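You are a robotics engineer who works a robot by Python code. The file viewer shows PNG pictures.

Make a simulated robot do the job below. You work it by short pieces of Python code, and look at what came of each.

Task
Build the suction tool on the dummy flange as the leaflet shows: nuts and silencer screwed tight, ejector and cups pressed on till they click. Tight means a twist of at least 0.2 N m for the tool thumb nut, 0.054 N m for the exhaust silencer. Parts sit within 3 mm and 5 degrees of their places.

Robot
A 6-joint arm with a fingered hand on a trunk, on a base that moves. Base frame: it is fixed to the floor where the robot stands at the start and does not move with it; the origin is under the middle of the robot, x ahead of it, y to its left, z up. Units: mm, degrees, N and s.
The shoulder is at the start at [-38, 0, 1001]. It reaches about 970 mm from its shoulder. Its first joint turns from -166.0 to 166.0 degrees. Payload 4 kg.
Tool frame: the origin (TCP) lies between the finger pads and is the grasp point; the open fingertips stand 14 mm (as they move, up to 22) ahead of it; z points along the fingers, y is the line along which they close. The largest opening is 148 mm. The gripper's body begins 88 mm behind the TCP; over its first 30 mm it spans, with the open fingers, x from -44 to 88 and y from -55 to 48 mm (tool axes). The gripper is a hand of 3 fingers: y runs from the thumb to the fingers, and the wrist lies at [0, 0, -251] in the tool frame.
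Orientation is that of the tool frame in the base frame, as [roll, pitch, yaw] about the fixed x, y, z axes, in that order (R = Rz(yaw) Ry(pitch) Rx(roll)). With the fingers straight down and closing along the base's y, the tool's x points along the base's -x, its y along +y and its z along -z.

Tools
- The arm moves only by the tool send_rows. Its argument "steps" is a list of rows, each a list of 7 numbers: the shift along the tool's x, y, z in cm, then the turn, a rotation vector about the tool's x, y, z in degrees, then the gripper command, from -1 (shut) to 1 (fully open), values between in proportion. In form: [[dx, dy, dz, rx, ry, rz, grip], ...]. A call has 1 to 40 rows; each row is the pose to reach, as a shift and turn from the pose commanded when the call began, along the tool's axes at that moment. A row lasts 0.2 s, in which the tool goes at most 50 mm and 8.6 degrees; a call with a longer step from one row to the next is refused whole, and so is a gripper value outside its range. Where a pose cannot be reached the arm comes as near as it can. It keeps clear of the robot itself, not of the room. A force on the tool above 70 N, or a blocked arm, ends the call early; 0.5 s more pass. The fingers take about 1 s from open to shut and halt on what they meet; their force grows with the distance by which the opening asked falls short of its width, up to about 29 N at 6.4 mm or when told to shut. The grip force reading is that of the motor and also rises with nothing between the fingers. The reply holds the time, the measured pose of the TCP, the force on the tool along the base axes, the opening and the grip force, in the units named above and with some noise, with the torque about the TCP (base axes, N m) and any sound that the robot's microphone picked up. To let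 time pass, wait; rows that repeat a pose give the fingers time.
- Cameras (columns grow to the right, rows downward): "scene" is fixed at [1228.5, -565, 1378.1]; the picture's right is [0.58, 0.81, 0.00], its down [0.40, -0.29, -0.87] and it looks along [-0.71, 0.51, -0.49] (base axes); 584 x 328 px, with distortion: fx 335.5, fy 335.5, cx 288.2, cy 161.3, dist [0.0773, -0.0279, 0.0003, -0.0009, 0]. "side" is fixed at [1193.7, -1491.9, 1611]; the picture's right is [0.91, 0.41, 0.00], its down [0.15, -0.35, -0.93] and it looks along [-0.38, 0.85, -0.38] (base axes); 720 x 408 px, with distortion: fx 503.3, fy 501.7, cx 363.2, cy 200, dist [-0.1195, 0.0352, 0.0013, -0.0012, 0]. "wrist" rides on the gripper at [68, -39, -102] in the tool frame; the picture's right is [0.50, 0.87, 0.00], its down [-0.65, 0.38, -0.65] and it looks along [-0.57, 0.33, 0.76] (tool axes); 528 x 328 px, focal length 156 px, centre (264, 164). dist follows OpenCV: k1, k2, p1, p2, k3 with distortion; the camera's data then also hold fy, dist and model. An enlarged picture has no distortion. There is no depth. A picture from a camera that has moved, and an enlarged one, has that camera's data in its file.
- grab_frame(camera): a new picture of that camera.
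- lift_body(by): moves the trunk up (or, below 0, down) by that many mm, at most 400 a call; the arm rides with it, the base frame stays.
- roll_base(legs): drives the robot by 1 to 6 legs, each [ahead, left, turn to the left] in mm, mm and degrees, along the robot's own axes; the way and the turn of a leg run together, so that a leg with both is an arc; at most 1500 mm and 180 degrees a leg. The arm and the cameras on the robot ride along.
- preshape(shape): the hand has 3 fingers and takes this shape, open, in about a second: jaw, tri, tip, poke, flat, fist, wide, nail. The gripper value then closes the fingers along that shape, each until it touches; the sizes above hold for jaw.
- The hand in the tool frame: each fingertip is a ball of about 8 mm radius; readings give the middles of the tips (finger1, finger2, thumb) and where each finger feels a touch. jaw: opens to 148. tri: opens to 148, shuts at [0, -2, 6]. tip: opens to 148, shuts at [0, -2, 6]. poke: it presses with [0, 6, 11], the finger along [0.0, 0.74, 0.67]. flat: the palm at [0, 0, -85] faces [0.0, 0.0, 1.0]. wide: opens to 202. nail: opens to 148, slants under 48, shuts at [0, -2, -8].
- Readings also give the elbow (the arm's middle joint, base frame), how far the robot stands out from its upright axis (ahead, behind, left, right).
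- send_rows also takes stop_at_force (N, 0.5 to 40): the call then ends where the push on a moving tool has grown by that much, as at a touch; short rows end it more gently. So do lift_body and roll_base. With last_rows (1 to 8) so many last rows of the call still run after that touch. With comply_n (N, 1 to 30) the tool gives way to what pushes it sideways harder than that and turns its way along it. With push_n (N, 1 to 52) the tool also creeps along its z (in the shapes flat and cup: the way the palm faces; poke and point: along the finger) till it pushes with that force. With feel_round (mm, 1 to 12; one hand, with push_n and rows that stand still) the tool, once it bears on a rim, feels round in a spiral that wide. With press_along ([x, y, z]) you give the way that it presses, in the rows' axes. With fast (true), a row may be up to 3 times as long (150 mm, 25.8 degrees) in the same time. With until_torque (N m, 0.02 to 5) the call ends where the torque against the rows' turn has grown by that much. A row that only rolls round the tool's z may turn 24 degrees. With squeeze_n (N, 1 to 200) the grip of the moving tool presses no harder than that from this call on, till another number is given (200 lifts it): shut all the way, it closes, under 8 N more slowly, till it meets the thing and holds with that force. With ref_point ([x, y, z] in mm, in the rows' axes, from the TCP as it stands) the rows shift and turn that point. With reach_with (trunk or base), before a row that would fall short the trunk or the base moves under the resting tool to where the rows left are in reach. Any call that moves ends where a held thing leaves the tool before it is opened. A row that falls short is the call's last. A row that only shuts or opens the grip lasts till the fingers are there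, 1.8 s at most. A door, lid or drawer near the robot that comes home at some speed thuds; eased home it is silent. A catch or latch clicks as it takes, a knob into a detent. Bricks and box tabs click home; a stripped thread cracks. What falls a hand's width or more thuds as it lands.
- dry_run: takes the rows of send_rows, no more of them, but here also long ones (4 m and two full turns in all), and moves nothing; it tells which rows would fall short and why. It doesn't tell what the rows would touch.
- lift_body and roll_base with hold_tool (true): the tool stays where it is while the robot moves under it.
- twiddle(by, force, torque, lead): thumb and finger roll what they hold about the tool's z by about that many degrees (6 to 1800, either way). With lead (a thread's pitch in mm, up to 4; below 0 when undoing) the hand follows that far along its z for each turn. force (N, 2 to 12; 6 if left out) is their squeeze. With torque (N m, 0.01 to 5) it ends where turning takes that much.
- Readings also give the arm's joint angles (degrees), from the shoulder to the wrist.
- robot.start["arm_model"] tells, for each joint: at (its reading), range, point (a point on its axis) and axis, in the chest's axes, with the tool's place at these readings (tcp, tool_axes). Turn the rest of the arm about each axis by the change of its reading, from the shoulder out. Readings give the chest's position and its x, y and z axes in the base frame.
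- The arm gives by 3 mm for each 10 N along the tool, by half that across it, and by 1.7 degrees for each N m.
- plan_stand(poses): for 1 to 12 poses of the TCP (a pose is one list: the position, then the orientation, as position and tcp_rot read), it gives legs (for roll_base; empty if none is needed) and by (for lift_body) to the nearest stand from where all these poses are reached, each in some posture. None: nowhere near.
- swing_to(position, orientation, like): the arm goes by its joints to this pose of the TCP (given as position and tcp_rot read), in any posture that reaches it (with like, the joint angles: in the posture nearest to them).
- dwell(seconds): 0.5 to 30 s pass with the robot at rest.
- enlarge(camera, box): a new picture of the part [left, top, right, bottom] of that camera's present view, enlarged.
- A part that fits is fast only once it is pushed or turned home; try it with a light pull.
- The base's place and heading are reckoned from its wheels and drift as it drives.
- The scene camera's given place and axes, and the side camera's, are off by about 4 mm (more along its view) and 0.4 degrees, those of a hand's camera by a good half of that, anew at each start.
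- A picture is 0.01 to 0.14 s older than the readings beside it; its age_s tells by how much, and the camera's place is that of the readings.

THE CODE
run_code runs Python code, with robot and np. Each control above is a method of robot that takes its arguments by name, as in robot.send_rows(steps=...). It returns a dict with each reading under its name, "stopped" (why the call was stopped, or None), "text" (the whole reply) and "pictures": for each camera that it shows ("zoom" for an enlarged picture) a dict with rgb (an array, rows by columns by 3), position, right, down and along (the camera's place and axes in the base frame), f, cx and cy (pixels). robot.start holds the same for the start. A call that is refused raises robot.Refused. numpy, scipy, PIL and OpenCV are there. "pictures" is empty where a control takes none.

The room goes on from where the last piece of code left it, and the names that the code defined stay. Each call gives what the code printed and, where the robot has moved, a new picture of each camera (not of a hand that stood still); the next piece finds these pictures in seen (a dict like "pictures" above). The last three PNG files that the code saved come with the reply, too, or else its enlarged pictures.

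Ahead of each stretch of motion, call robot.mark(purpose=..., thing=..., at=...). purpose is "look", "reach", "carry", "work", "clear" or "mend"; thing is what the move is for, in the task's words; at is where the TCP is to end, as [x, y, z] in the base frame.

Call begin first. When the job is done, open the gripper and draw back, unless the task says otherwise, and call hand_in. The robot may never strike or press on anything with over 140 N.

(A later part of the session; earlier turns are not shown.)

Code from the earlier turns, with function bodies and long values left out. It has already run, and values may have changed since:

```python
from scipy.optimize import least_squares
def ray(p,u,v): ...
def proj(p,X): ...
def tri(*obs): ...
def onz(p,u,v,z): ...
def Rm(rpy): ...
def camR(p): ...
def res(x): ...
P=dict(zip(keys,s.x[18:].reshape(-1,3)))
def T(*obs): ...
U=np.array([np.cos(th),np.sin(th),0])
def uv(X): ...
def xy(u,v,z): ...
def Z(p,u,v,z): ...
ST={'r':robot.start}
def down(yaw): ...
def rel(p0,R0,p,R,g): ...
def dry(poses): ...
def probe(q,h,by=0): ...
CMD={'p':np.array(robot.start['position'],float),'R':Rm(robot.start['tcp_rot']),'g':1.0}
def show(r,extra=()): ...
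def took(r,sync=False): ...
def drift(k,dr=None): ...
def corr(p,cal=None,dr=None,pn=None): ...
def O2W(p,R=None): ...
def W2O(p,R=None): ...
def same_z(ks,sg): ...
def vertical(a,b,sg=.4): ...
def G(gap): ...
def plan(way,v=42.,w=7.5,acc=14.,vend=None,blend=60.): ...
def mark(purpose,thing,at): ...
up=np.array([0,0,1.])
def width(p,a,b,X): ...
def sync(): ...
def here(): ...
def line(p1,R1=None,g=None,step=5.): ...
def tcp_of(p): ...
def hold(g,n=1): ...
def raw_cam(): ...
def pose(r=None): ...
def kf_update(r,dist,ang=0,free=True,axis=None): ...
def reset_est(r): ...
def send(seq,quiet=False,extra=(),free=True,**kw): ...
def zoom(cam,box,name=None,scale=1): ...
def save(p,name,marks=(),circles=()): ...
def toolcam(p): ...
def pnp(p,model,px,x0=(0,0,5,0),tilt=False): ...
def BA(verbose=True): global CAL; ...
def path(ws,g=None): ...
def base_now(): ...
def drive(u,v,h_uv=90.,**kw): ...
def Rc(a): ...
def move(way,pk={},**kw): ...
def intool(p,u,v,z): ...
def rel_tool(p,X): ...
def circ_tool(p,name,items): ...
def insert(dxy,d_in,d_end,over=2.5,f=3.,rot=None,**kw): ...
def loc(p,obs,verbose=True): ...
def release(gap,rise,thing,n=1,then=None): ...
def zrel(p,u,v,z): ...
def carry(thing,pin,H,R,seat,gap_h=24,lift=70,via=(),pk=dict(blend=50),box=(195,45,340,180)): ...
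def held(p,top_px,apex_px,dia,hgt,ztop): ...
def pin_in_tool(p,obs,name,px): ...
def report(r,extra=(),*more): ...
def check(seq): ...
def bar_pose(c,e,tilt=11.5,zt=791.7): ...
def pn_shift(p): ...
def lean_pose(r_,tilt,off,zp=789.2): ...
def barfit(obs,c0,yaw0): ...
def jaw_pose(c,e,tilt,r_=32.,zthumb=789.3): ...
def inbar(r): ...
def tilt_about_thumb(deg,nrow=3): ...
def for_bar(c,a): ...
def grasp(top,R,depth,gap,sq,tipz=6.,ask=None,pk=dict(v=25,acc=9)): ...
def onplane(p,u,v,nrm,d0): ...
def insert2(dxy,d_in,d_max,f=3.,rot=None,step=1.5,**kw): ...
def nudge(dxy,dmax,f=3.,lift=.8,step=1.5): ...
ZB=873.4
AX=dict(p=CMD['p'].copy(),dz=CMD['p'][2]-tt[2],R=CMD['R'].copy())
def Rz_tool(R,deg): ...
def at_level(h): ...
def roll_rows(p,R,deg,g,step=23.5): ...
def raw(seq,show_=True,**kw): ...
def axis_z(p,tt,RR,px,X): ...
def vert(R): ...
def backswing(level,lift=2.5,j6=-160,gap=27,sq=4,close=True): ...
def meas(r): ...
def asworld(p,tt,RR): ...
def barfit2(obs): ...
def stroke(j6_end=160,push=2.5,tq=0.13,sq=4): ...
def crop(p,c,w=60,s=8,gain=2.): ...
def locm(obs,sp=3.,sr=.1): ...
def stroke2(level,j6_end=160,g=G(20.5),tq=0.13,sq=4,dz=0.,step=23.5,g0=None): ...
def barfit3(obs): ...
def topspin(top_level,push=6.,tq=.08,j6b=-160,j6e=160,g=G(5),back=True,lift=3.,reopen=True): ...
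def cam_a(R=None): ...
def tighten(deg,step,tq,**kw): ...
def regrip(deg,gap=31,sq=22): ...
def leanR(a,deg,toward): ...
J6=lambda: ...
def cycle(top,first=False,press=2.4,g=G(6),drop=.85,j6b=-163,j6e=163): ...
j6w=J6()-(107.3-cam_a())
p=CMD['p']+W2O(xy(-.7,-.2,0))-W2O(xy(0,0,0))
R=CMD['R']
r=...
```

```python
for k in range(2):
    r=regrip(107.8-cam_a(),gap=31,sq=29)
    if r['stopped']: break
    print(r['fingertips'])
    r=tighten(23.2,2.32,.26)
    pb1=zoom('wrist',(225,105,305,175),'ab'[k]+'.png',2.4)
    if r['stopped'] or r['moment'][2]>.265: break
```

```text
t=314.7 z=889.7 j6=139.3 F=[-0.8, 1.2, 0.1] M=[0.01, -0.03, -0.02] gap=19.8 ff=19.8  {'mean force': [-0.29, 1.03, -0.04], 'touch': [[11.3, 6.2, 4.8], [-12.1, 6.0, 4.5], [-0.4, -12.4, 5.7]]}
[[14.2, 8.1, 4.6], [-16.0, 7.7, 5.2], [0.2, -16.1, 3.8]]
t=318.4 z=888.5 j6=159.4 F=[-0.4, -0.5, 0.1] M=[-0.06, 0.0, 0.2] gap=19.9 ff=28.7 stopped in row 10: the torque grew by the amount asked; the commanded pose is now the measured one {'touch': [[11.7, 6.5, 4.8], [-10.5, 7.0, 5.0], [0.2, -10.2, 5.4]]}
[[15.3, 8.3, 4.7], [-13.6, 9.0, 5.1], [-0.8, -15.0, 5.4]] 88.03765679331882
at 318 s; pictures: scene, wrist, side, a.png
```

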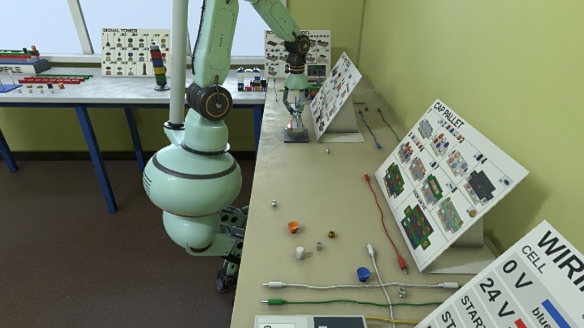

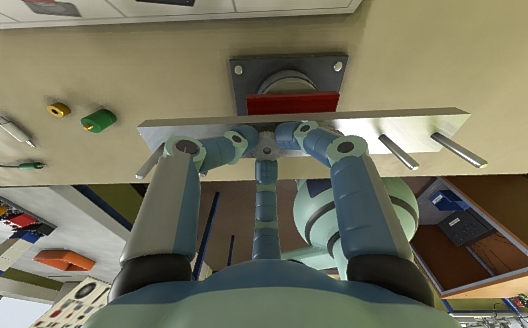

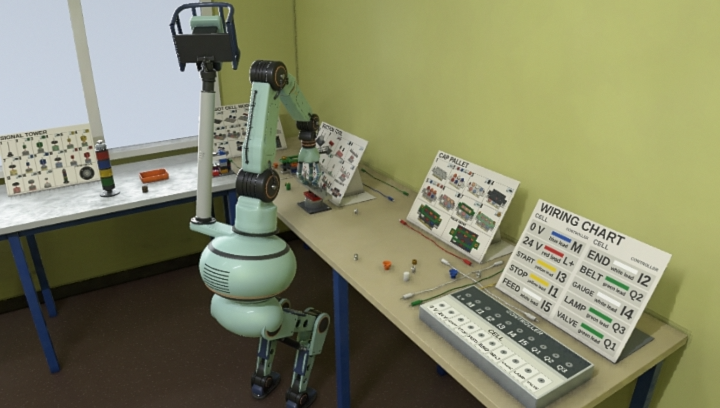

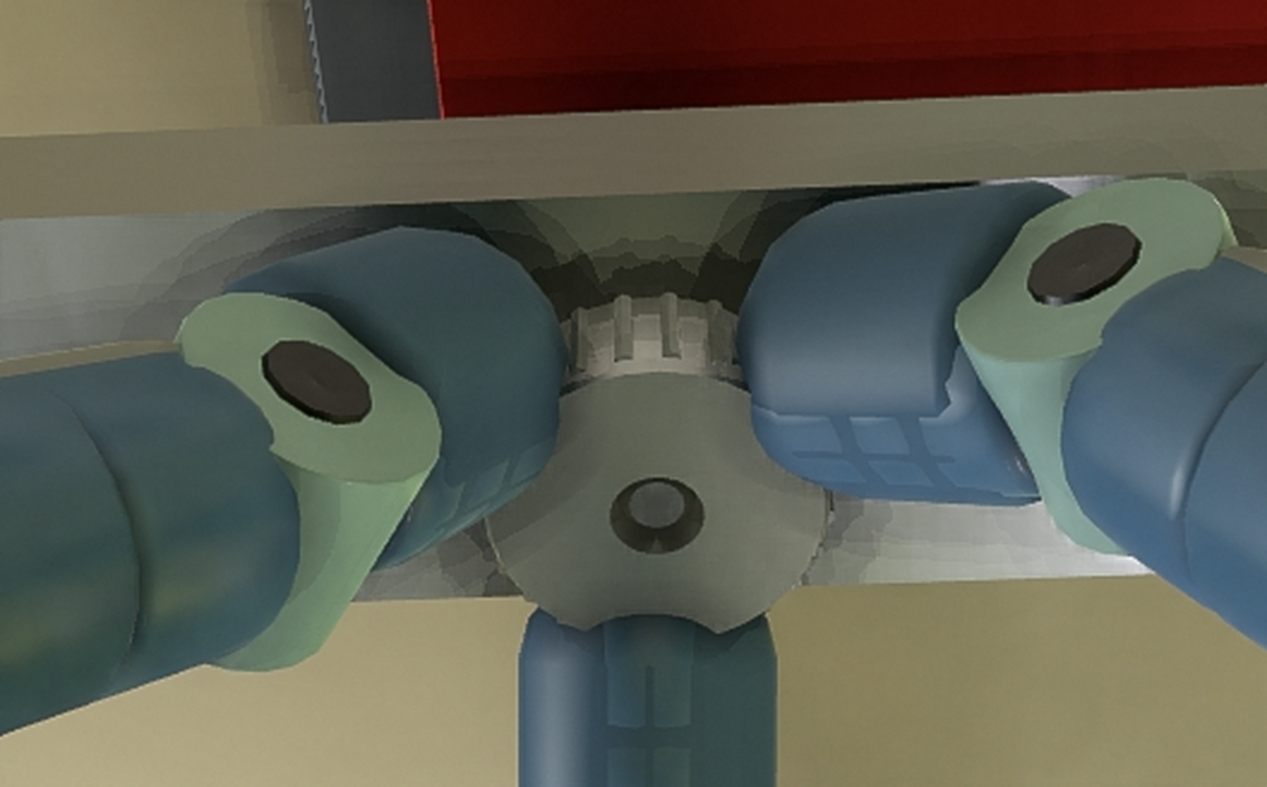

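```python
r=regrip(107.8-cam_a(),gap=31,sq=29)
print(r['fingertips'])
if not r['stopped']:
    r=tighten(23.2,2.32,.31)
    pb1=zoom('wrist',(225,105,305,175),'a.png',2.4)
```

```text
t=321.1 z=896.1 j6=140.1 F=[3.0, -2.0, 16.8] M=[0.01, -0.09, -0.07] gap=22.5 ff=4.9  {'mean force': [2.75, -2.39, 16.68], 'touch': [[3.6, 1.4, 8.8], [-12.4, 6.7, 9.1], [0.0, -12.7, 8.3]]}
[[6.0, 6.5, 0.3], [-17.5, 8.9, 5.7], [-0.7, -17.7, 4.8]]
t=323.4 z=895.3 j6=162.9 F=[2.8, -3.4, 19.2] M=[-0.07, -0.06, 0.05] gap=21.8 ff=5.6  {'touch': [[4.2, 2.9, 8.1], [-9.7, 8.3, 8.3], [0.2, -11.1, 7.8]]}
[[6.6, 4.7, -0.2], [-13.2, 12.2, 5.7], [-1.2, -16.6, 4.7]] 84.6
at 323 s; pictures: scene, wrist, side, a.png
```

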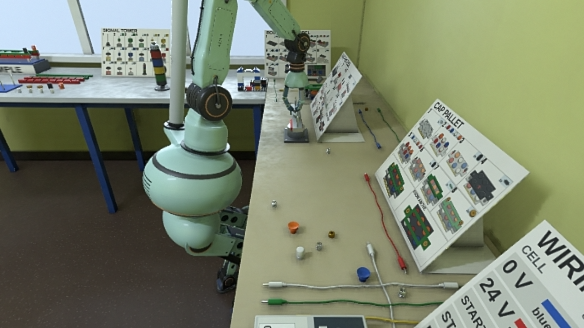

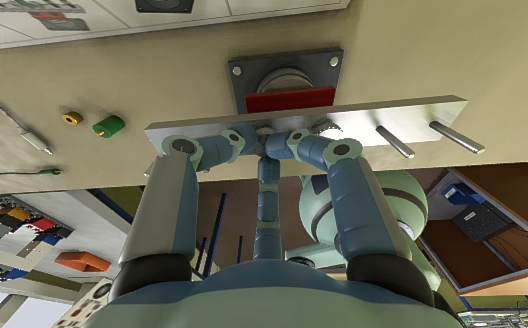

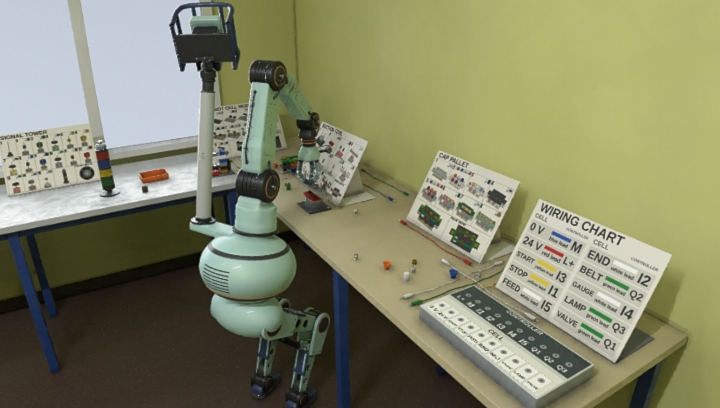

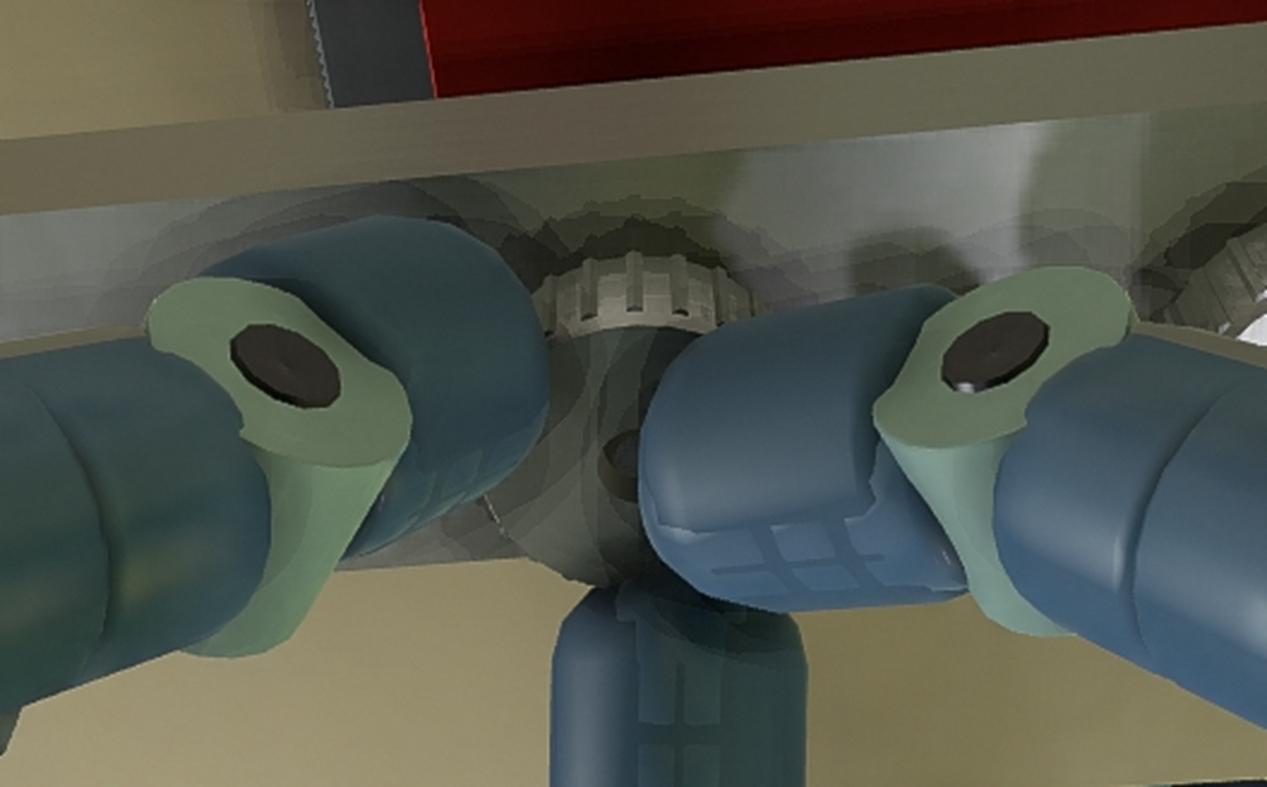

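```python
m=meas(ST['r'])[0]; print(uv(O2W(m)),uv(O2W(CMD['p'])),uv(O2W(AX['p'])))
mark('mend','tool thumb nut',O2W(at_level(9)))
p0,R=CMD['p'].copy(),vert(CMD['R']); d=107.8-cam_a(); R1=Rz_tool(R,-d); lv=lambda h:np.r_[p0[:2],ZB+6+h]
r=raw([(lv(16),R,G(32)),(lv(17),Rz_tool(R,-d*.3),G(32)),(lv(15),Rz_tool(R,-d*.65),G(32)),(lv(12),Rz_tool(R,-d*.92),G(32)),(lv(9.2),R1,G(32)),(lv(9.2),R1,G(32)),(lv(9.2),R1,G(32))])
if r['stopped']: CMD['p']=meas(r)[0]
print(r['fingertips'],meas(r)[0]-CMD['p'],cam_a())
pb0=zoom('wrist',(225,105,305,175),'a.png',2.4)
```

```text
[ 31.37 285.81 895.7 ] [ 30.3  284.8  888.84] [ 31.51 285.05 894.03]
t=325.3 z=894.8 j6=139.7 F=[-1.6, -2.2, 15.8] M=[0.03, -0.09, -0.01] gap=32.9 ff=0.1  {'mean force': [-0.12, -1.42, 14.48], 'touch': [[6.9, 2.8, 7.6], None, None]}
[[9.0, 7.2, -1.7], [-19.0, 12.9, 6.1], [-0.1, -22.7, 5.1]] [1.08 0.99 6.  ] 107.80000000000001
at 325 s; pictures: scene, wrist, side, a.png
```

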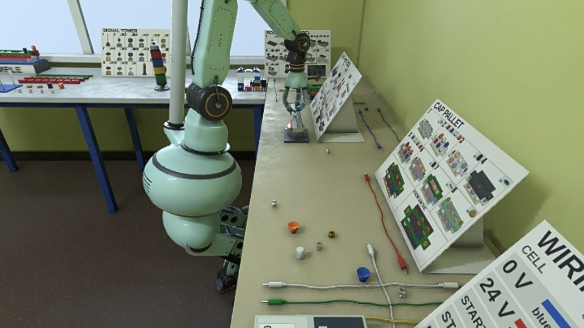

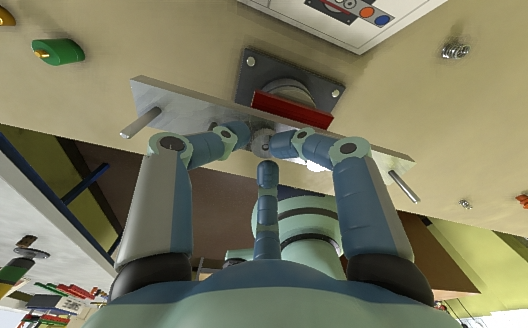

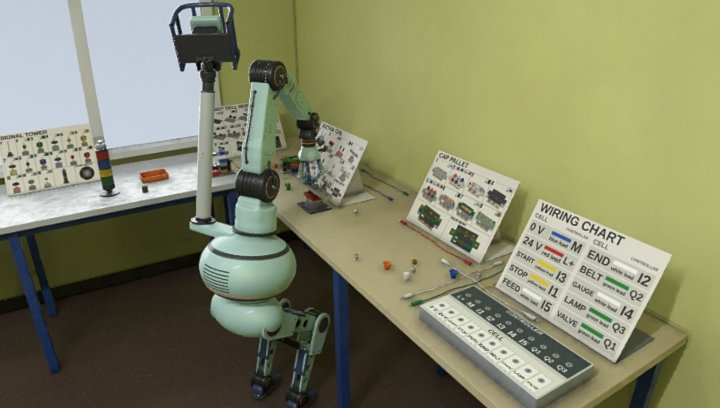

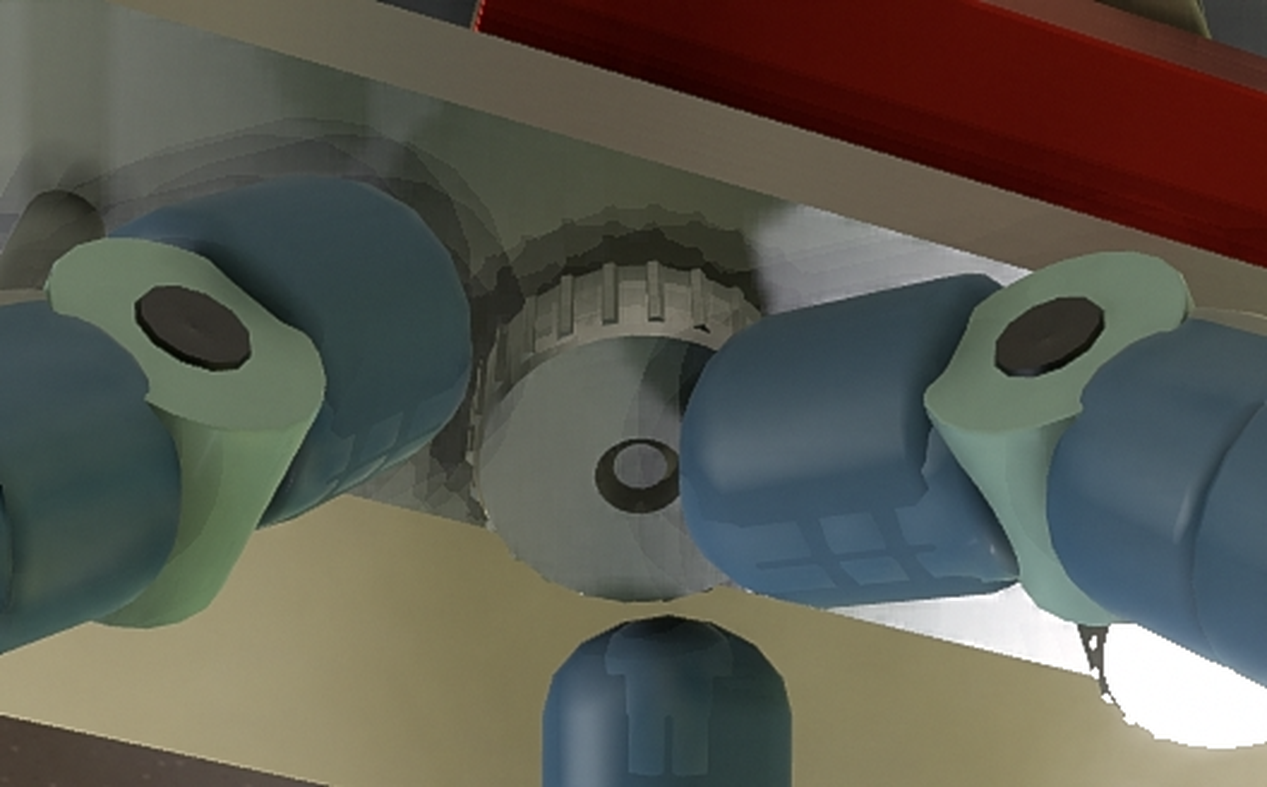

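```python
R1=CMD['R']; p0=CMD['p']+W2O(xy(.3,0,0))-W2O(xy(0,0,0))
r=raw([(lv(18),R1,G(33)),(lv(25),R1,G(33)),(lv(25),R1,G(33)),(lv(19),R1,G(33)),(lv(12),R1,G(32)),(lv(9.2),R1,G(32)),(lv(9.2),R1,G(32)),(lv(9.2),R1,G(32))])
if r['stopped']: CMD['p']=meas(r)[0]
print(r['fingertips'],meas(r)[0]-CMD['p'],cam_a())
pb0=zoom('wrist',(225,105,305,175),'a.png',2.4)
```

```text
t=327.0 z=889.4 j6=139.5 F=[0.5, 1.4, -0.6] M=[-0.05, 0.01, -0.04] gap=32.6 ff=0.1  {'mean force': [1.22, 1.29, -0.13]}
[[20.7, 11.1, 5.8], [-19.0, 12.0, 5.8], [-0.5, -24.3, 5.6]] [ 0.36 -0.6   0.05] 107.80000000000001
at 327 s; pictures: scene, wrist, side, a.png
```

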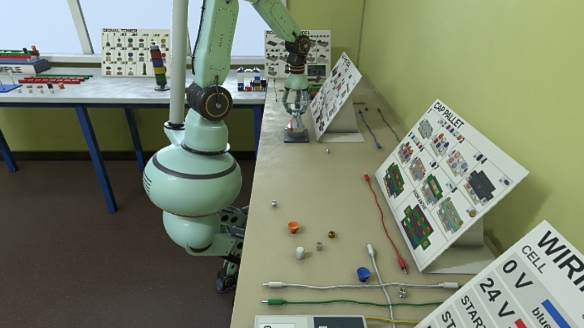

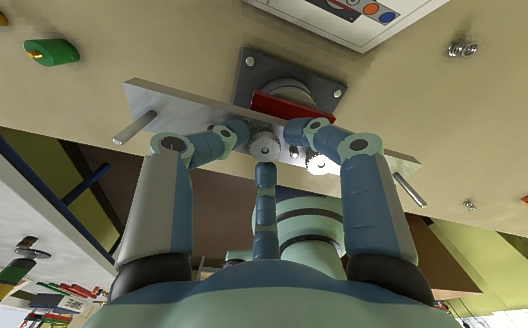

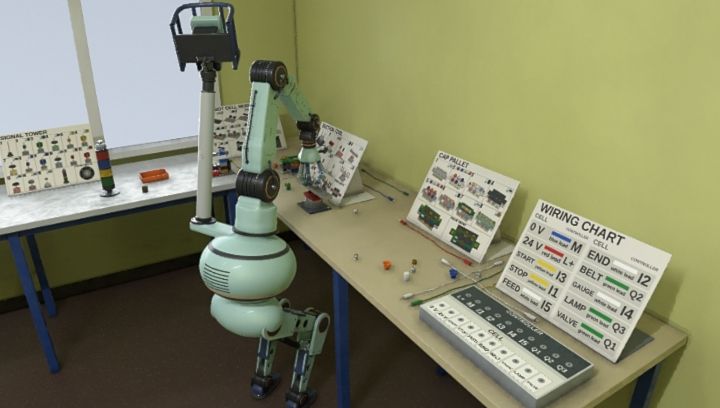

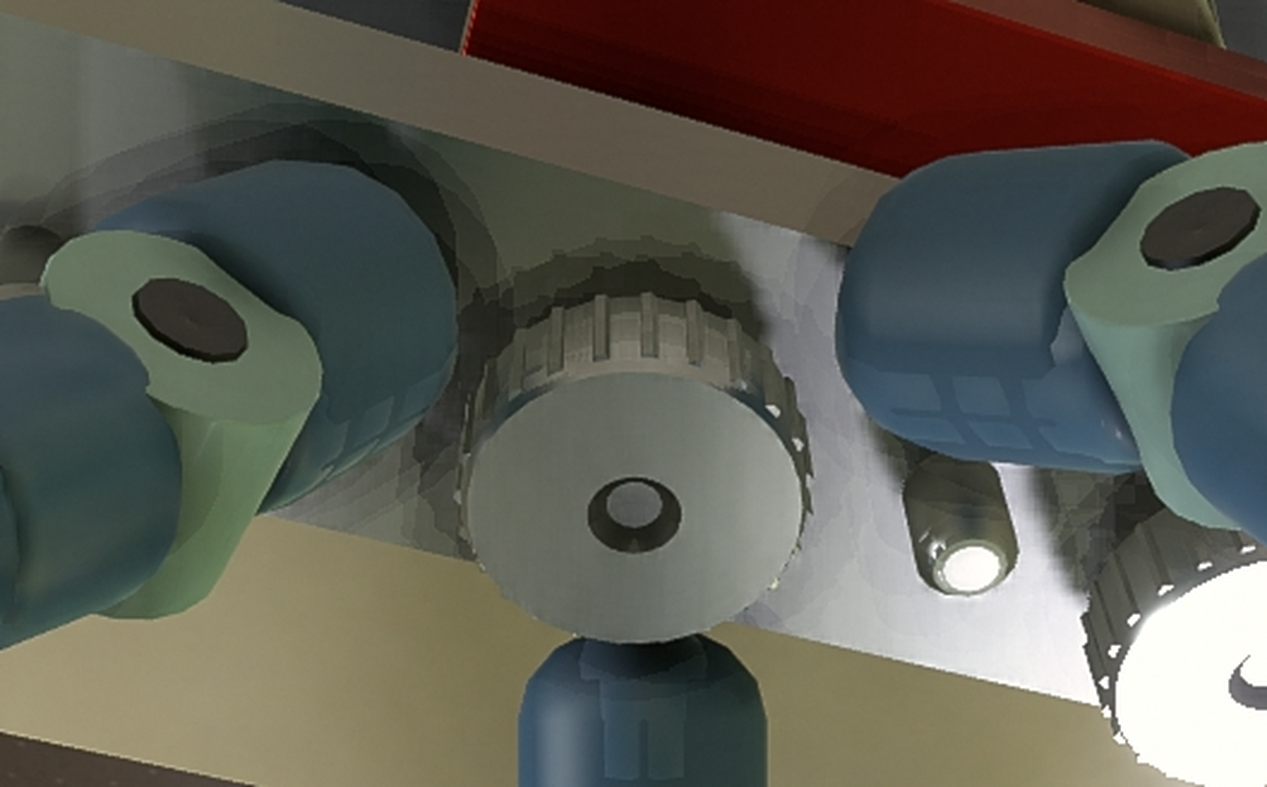

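```python
r=raw(hold(G(26),1)+hold(-1.,2),squeeze_n=27); print(r['fingertips'])
if r['stopped']: CMD['p']=meas(r)[0]
if abs(r['ft_force'][2])<4:
    r=tighten(22,2.2,.30)
pb1=zoom('wrist',(225,105,305,175),'a.png',2.4)
```

```text
t=328.2 z=889.2 j6=139.5 F=[-0.7, -0.1, 0.2] M=[0.01, 0.02, 0.03] gap=27.8 ff=19.1  {'mean force': [0.46, 0.11, -0.34], 'touch': [[11.4, 5.3, 3.2], [-11.3, 6.8, 2.7], [0.1, -11.8, 4.5]]}
[[14.2, 8.1, 2.9], [-14.1, 7.8, 3.2], [0.4, -16.8, 3.7]]
t=331.5 z=889.1 j6=160.7 F=[2.6, -1.4, -0.2] M=[0.0, -0.01, 0.21] gap=27.7 ff=27.0  {'touch': [[9.2, 5.2, 3.5], [-10.6, 8.5, 2.6], [0.4, -11.5, 2.6]]}
[[13.9, 6.9, 3.5], [-11.9, 11.1, 2.8], [-0.2, -16.1, 3.9]] 85.8
at 332 s; pictures: scene, wrist, side, a.png
```

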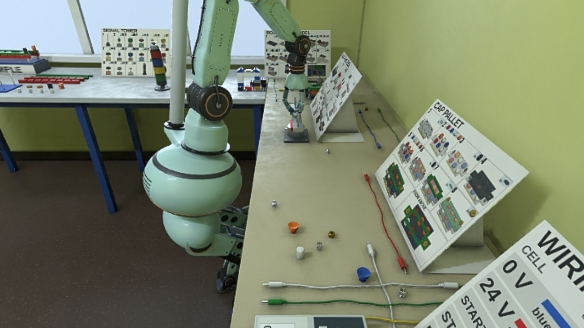

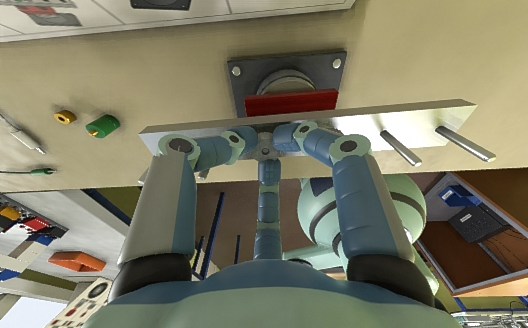

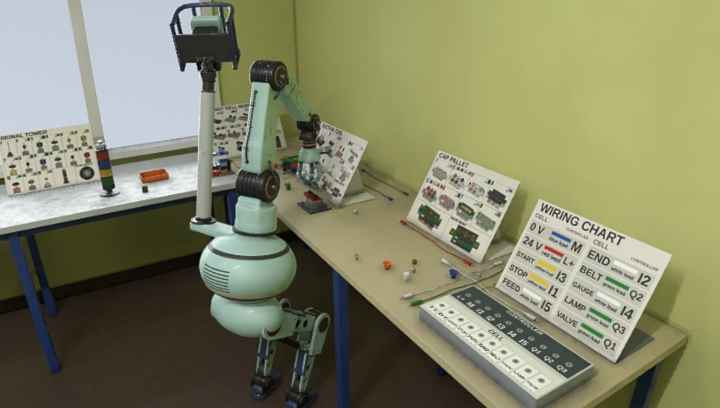

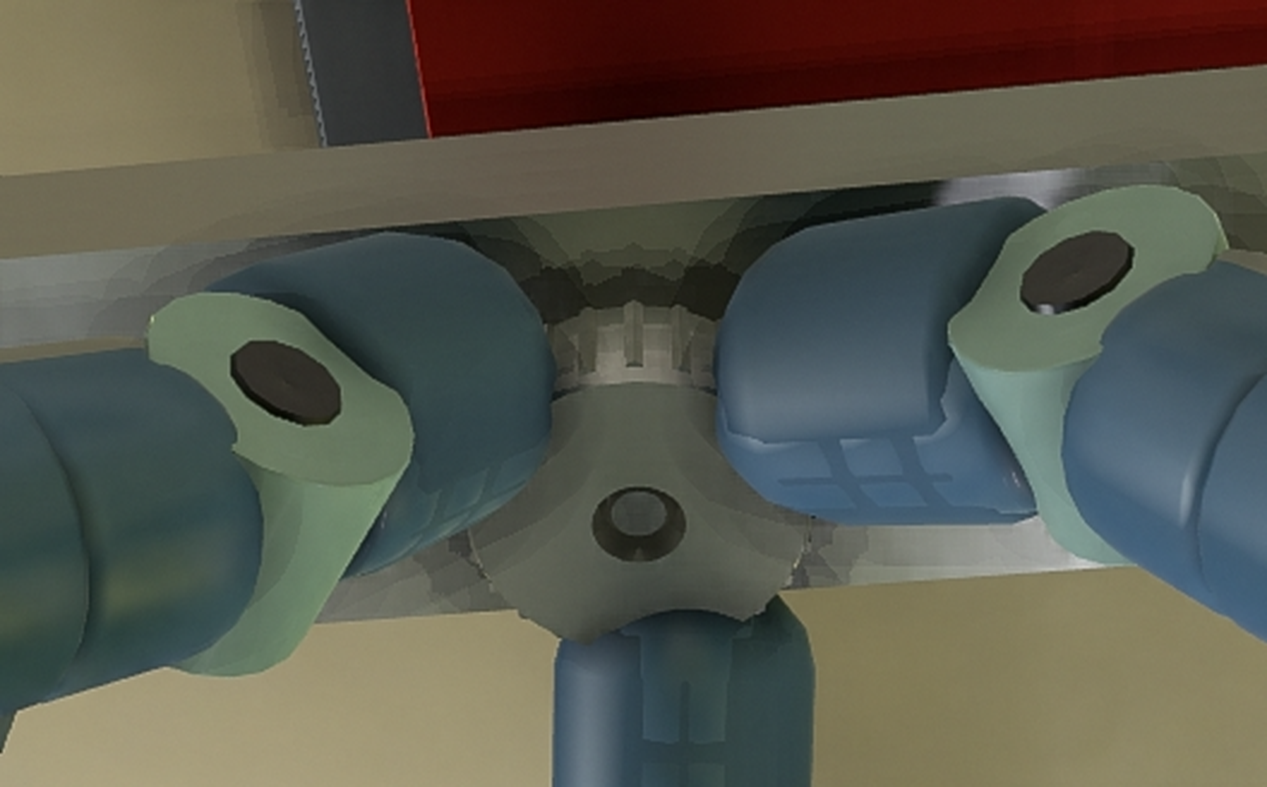

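```python
g=robot.grab_frame(camera='wrist'); print([k for k in g], g['text'][:300])
for i in range(3):
    r=took(robot.dwell(seconds=.5)); print(r['time_s'],r['moment'],r['ft_force'],r['fingertips'])
print(r['text'])
```

```text
['stopped', 'text', 'taken', 'pictures'] taken
332.0 [-0.02, 0.0, 0.25] [3.8, -2.2, 0.2] [[12.7, 7.8, 3.0], [-11.9, 11.1, 2.8], [-0.2, -16.1, 3.9]]
332.5 [-0.04, -0.05, 0.29] [3.8, -1.9, 0.2] [[13.2, 9.4, 3.1], [-12.7, 10.0, 3.2], [-0.2, -16.1, 3.9]]
333.0 [0.06, -0.13, 0.16] [5.0, -2.6, 0.1] [[9.3, 11.5, 1.7], [-13.3, 6.2, 3.1], [0.0, -15.2, 2.9]]
time_s: 333.0
position: [182.5, 219.4, 889.4]
tcp_rot: [179.9, 0.2, 21.7]
ft_force: [5.0, -2.6, 0.1]
mean force: [3.59, -2.86, -0.28]
moment: [0.06, -0.13, 0.16]
finger_gap: 27.0
finger_force: 27.0
shape: tip
fingertips: [[9.3, 11.5, 1.7], [-13.3, 6.2, 3.1], [0.0, -15.2, 2.9]]
touch: [[9.6, 7.4, 9.9], [-10.2, 5.5, 4.0], [0.0, -13.7, 2.8]]
joint angles: [-6.8, -1.7, 0.0, 126.9, -1.8, 43.9, 160.7]
elbow: [192.2, -43.9, 1362.7]
trunk travel left (down, up): [-150.0, 167.0]
robot x, y, heading: [193.0, -105.4, 84.7]
stands out: [418.0, 316.0, 392.0, 260.0]
chest position: [183.8, -172.8, 1006.4]
chest axes: [[0.0963, 0.9759, -0.1958], [-0.9952, 0.0983, 0.0003], [0.0195, 0.1949, 0.9806]]
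stops so far: 1
at 333 s; pictures: scene, wrist, side
```

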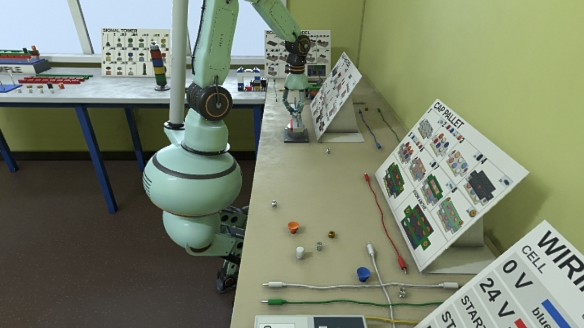

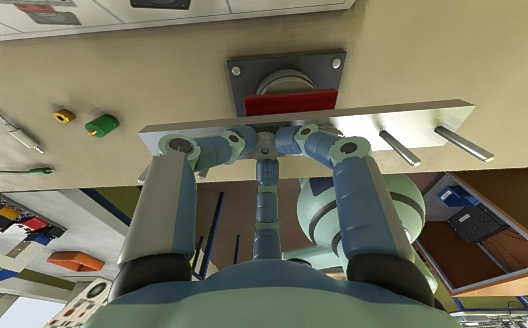

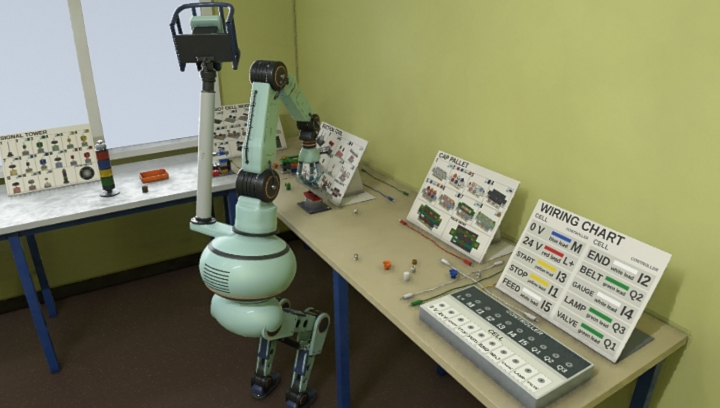

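```python
pb1=zoom('wrist',(225,105,305,175),'a.png',2.4)
print(uv(P['ejtop']))
```

```text
[-187.55  274.64  816.56]
at 333 s; pictures: a.png
```

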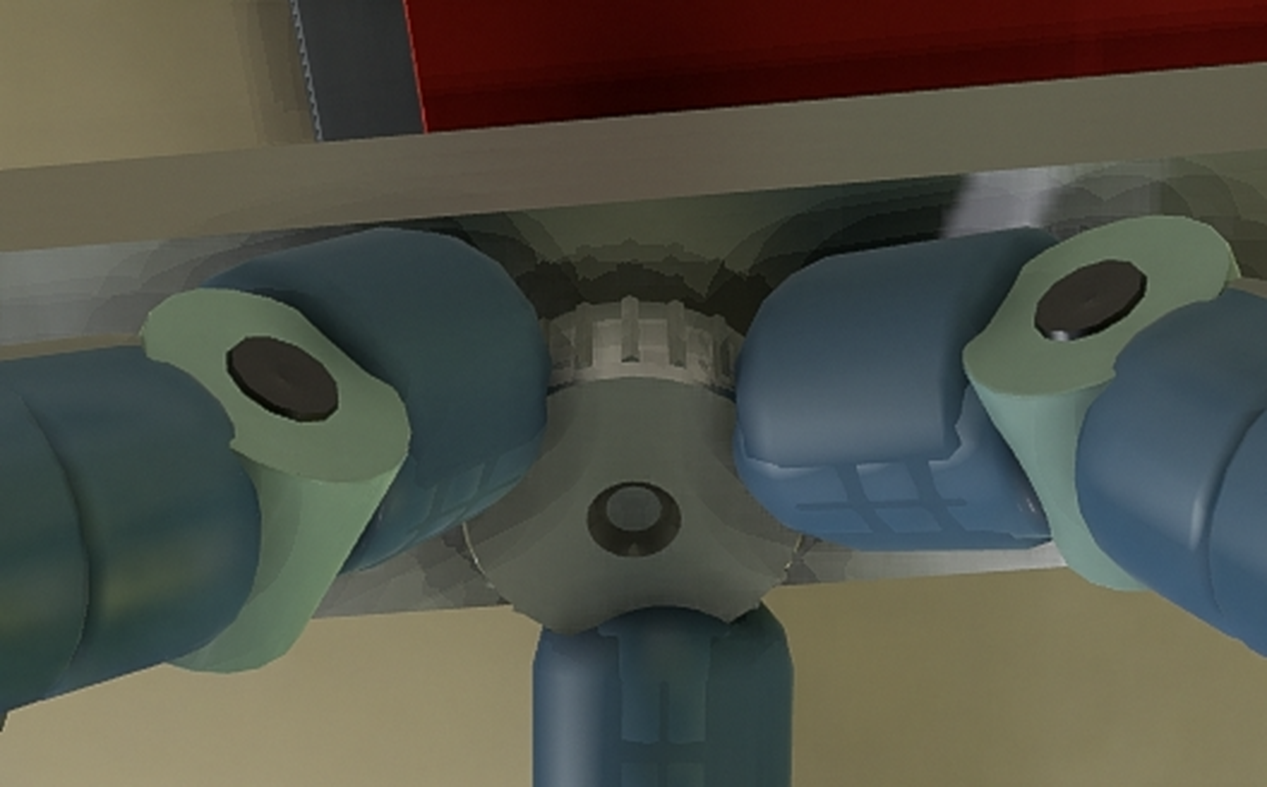

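```python
reset_est(ST['r'])
pe=zoom('wrist',(40,95,130,150),'a.png',2.4)
pl=zoom('wrist',(130,0,410,210),'b.png',2.4)
```

```text
at 333 s; pictures: a.png, b.png
```

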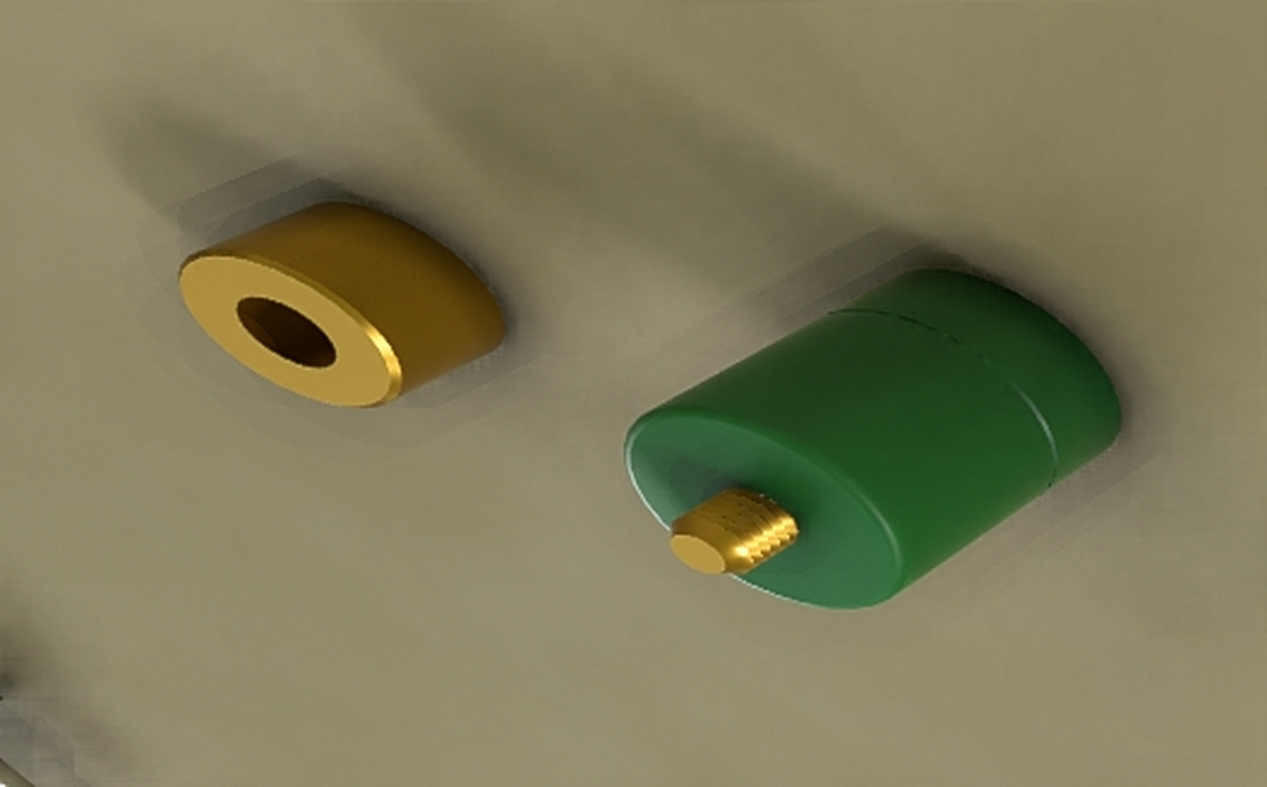

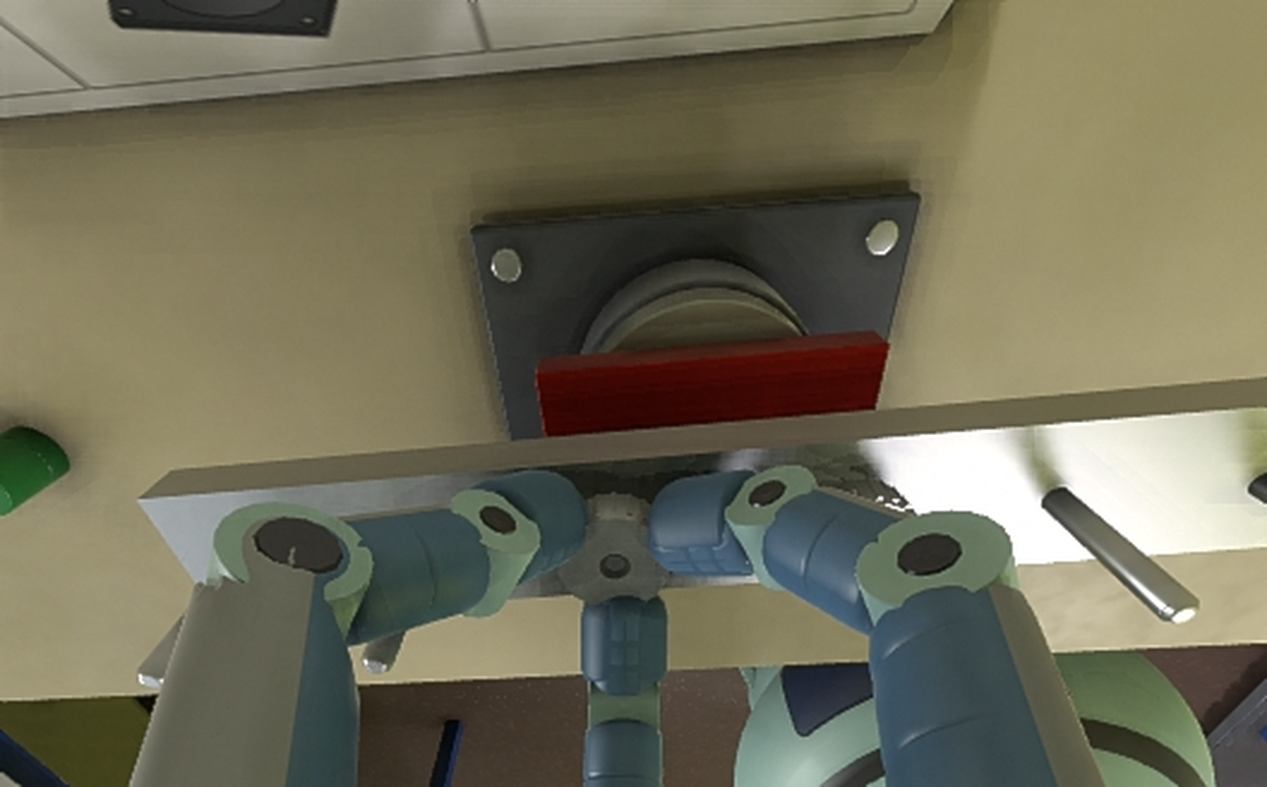

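```python
t,R=locm([(pl,{'boltFL':(506,265),'boltFR':(882,237),'studLtop':(615,563)})],sr=np.array([.15,.15,.5]))
qe=asworld(pe,t,R)
def cylfit(q,top,bot,z0=780.2,h0=20,r0=10,samer=True):
    c0=np.mean([onz(q,*a,z0+h0) for a in top],0)
    def f(x):
        return np.r_[[np.linalg.norm(onz(q,*a,z0+x[3])[:2]-x[:2])-x[2] for a in top],[np.linalg.norm(onz(q,*a,z0)[:2]-x[:2])-x[2] for a in bot]]
    s=least_squares(f,np.r_[c0[:2],r0,h0]); x=s.x; print('centre',uv(np.r_[x[:2],0])[:2],'dia',round(2*x[2],1),'h',round(x[3],1),'res',s.fun.round(1)); return x
xe=cylfit(qe,[(624,452),(655,413),(760,432),(860,492),(903,565),(850,609),(750,588)],[(925,268),(1000,282),(1090,345),(1122,410)],h0=28)
print('tip',axis_z(pe,t,R,(697,553),xe),'seam',[np.linalg.norm(onz(qe,950,338,780.2+h)[:2]-xe[:2]).round(1) for h in (6,7,8,9)])
xc=cylfit(qe,[(178,275),(215,251),(300,272),(375,330),(402,380),(360,407),(270,380),(200,320)],[(335,202),(420,228),(490,290),(504,322)],h0=10,r0=8)
print([np.linalg.norm(onz(qe,*a,780.2+xc[3])[:2]-xc[:2]).round(1) for a in [(237,310),(335,355),(262,297),(310,367)]])
```

```text
loc [ 31.89 284.61 888.2 ] true-est [-0.42  0.13 -0.81] rot [-0.04  0.03  0.16] res [-0.4  0.6  0.6  0.1 -0.2 -0.6]
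centre [-186.26  275.14] dia 20.3 h 29.8 res [-0.1  0.1 -0.4  0.2  0.2 -0.2  0.1  0.1  0.  -0.  -0.1]
tip (np.float64(817.0412744247344), np.float64(0.1901956981832992)) seam [np.float64(6.4), np.float64(7.3), np.float64(8.3), np.float64(9.3)]
centre [-238.29  287.9 ] dia 15.7 h 11.1 res [ 0.1 -0.1  0.1 -0.1  0.1 -0.1  0.2 -0.1 -0.   0.1 -0.1 -0.1]
[np.float64(3.9), np.float64(3.1), np.float64(3.3), np.float64(3.9)]
at 333 s; pictures: none, as the robot has not moved
```

```python
ej=np.r_[xe[:2],810.]; RE=Rc(150)
p,R=here(); mark('clear','tool thumb nut',p+up*45)
seq=hold(G(31),1); CMD['g']=G(31); seq+=plan([(p+up*42,R,G(32))]); r=send(seq)
p,R=here(); gE=np.r_[ej[:2],780.2+25+6]; mark('reach','ejector',gE)
r=move([(p+up*18-U*25,Rc(95),G(34)),(xy(-150,277,945),Rc(140),G(34)),(gE+up*65,RE,G(34)),(gE+up*26,RE,G(34))],pk=dict(blend=40),extra=('joint angles',))
pw=zoom('wrist',(200,70,330,190),'a.png',2.4)
```

```text
t=336.0 uv=[ 31.35 285.87 931.06] rpy=[179.76  -0.23  20.78] F=[0.2, 0.6, 0.6] M=[-0.02, 0.02, -0.01] gap=31.1 ff=0.1 inn [-0.3   2.87  0.1 ] [ 0.   -0.37 -0.68] rows 5
t=339.3 uv=[-186.99  273.72  837.35] rpy=[-179.88    0.08   85.49] F=[0.0, 0.4, 0.8] M=[-0.02, 0.02, 0.02] gap=33.2 ff=0.0 inn [-2.54 -1.39  0.27] [-0.09  0.17  0.12] rows 14
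    joint angles : [-28.8, 22.9, 0.0, 99.7, -7.1, 47.7, 121.7]
at 339 s; pictures: scene, wrist, side, a.png
```

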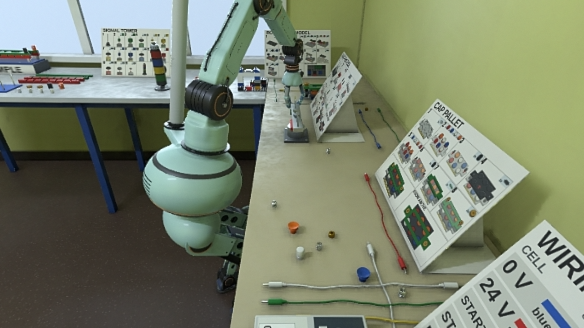

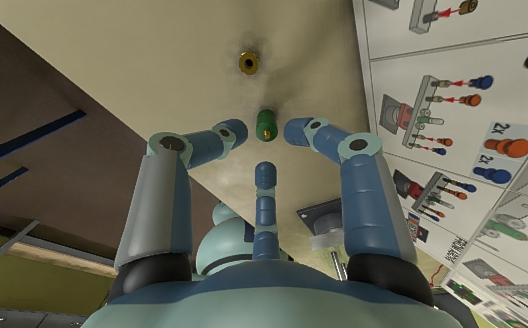

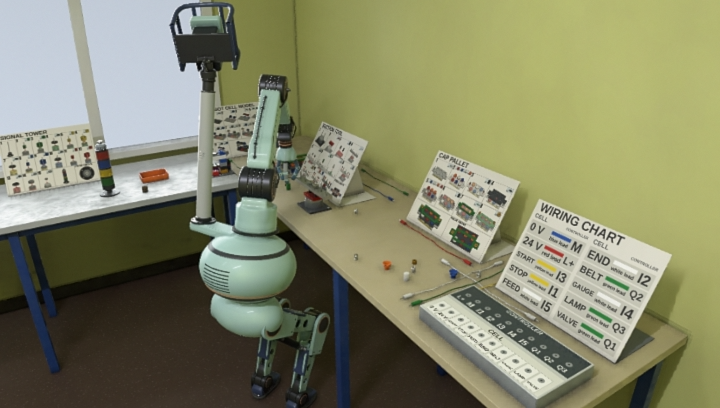

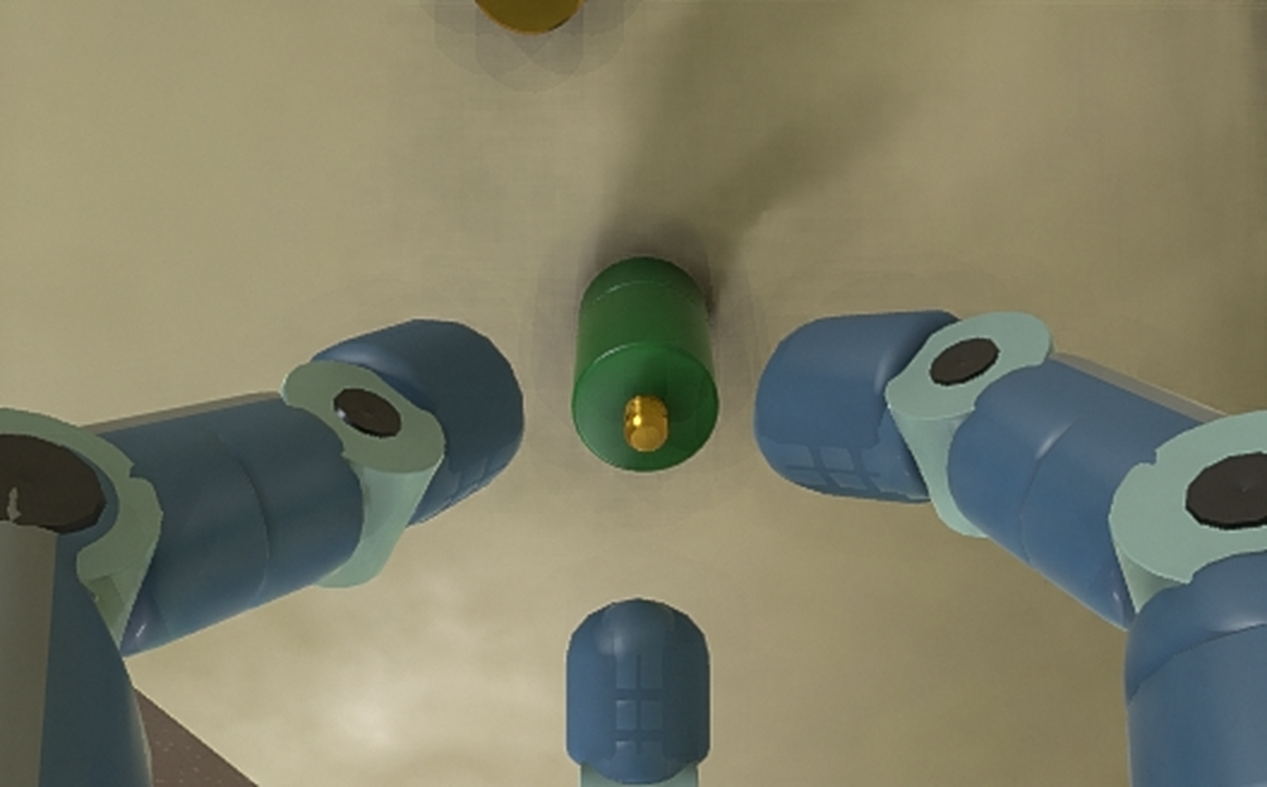

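```python
q0=dict(pw); q0['pid']=-1; q0=corr(q0)
xe2=cylfit(q0,[(572,406),(719,406),(645,344),(646,472),(595,362),(697,362),(596,454),(696,454)],[(643,257),(600,272),(687,272)],h0=30)
print(uv(zrel(pw,647,438,817)),uv(here()[0]))
c=np.r_[xe2[:2],810.]; c[:2]=(c[:2]+zrel(pw,647,438,817)[:2])/2
r=grasp(c,RE,5.3,28,10)
pw=zoom('wrist',(200,70,330,190),'a.png',2.4)
```

```text
centre [-187.79  275.57] dia 20.4 h 29.8 res [ 0.2  0.1 -0.1 -0.   0.  -0.1 -0.2  0.  -0.1  0.1  0.1]
[-187.62  275.57  817.  ] [-186.99  273.72  837.35]
t=341.5 uv=[-188.03  275.81  810.87] rpy=[-179.91    0.02   85.47] F=[-0.4, -0.3, -0.8] M=[0.04, -0.02, -0.05] gap=15.6 ff=7.2 inn [-0.36  1.    0.45] [-0.02  0.21  0.15] rows 6
    mean force : [-0.15, 0.12, 0.12]
    fingertips : [[14.3, 7.4, 6.3], [-12.3, 8.5, 5.8], [0.2, -15.5, 5.9]]
    touch : [[9.0, 5.9, 5.5], [-7.8, 5.7, 6.1], [-0.2, -9.9, 6.3]]
at 341 s; pictures: scene, wrist, side, a.png
```

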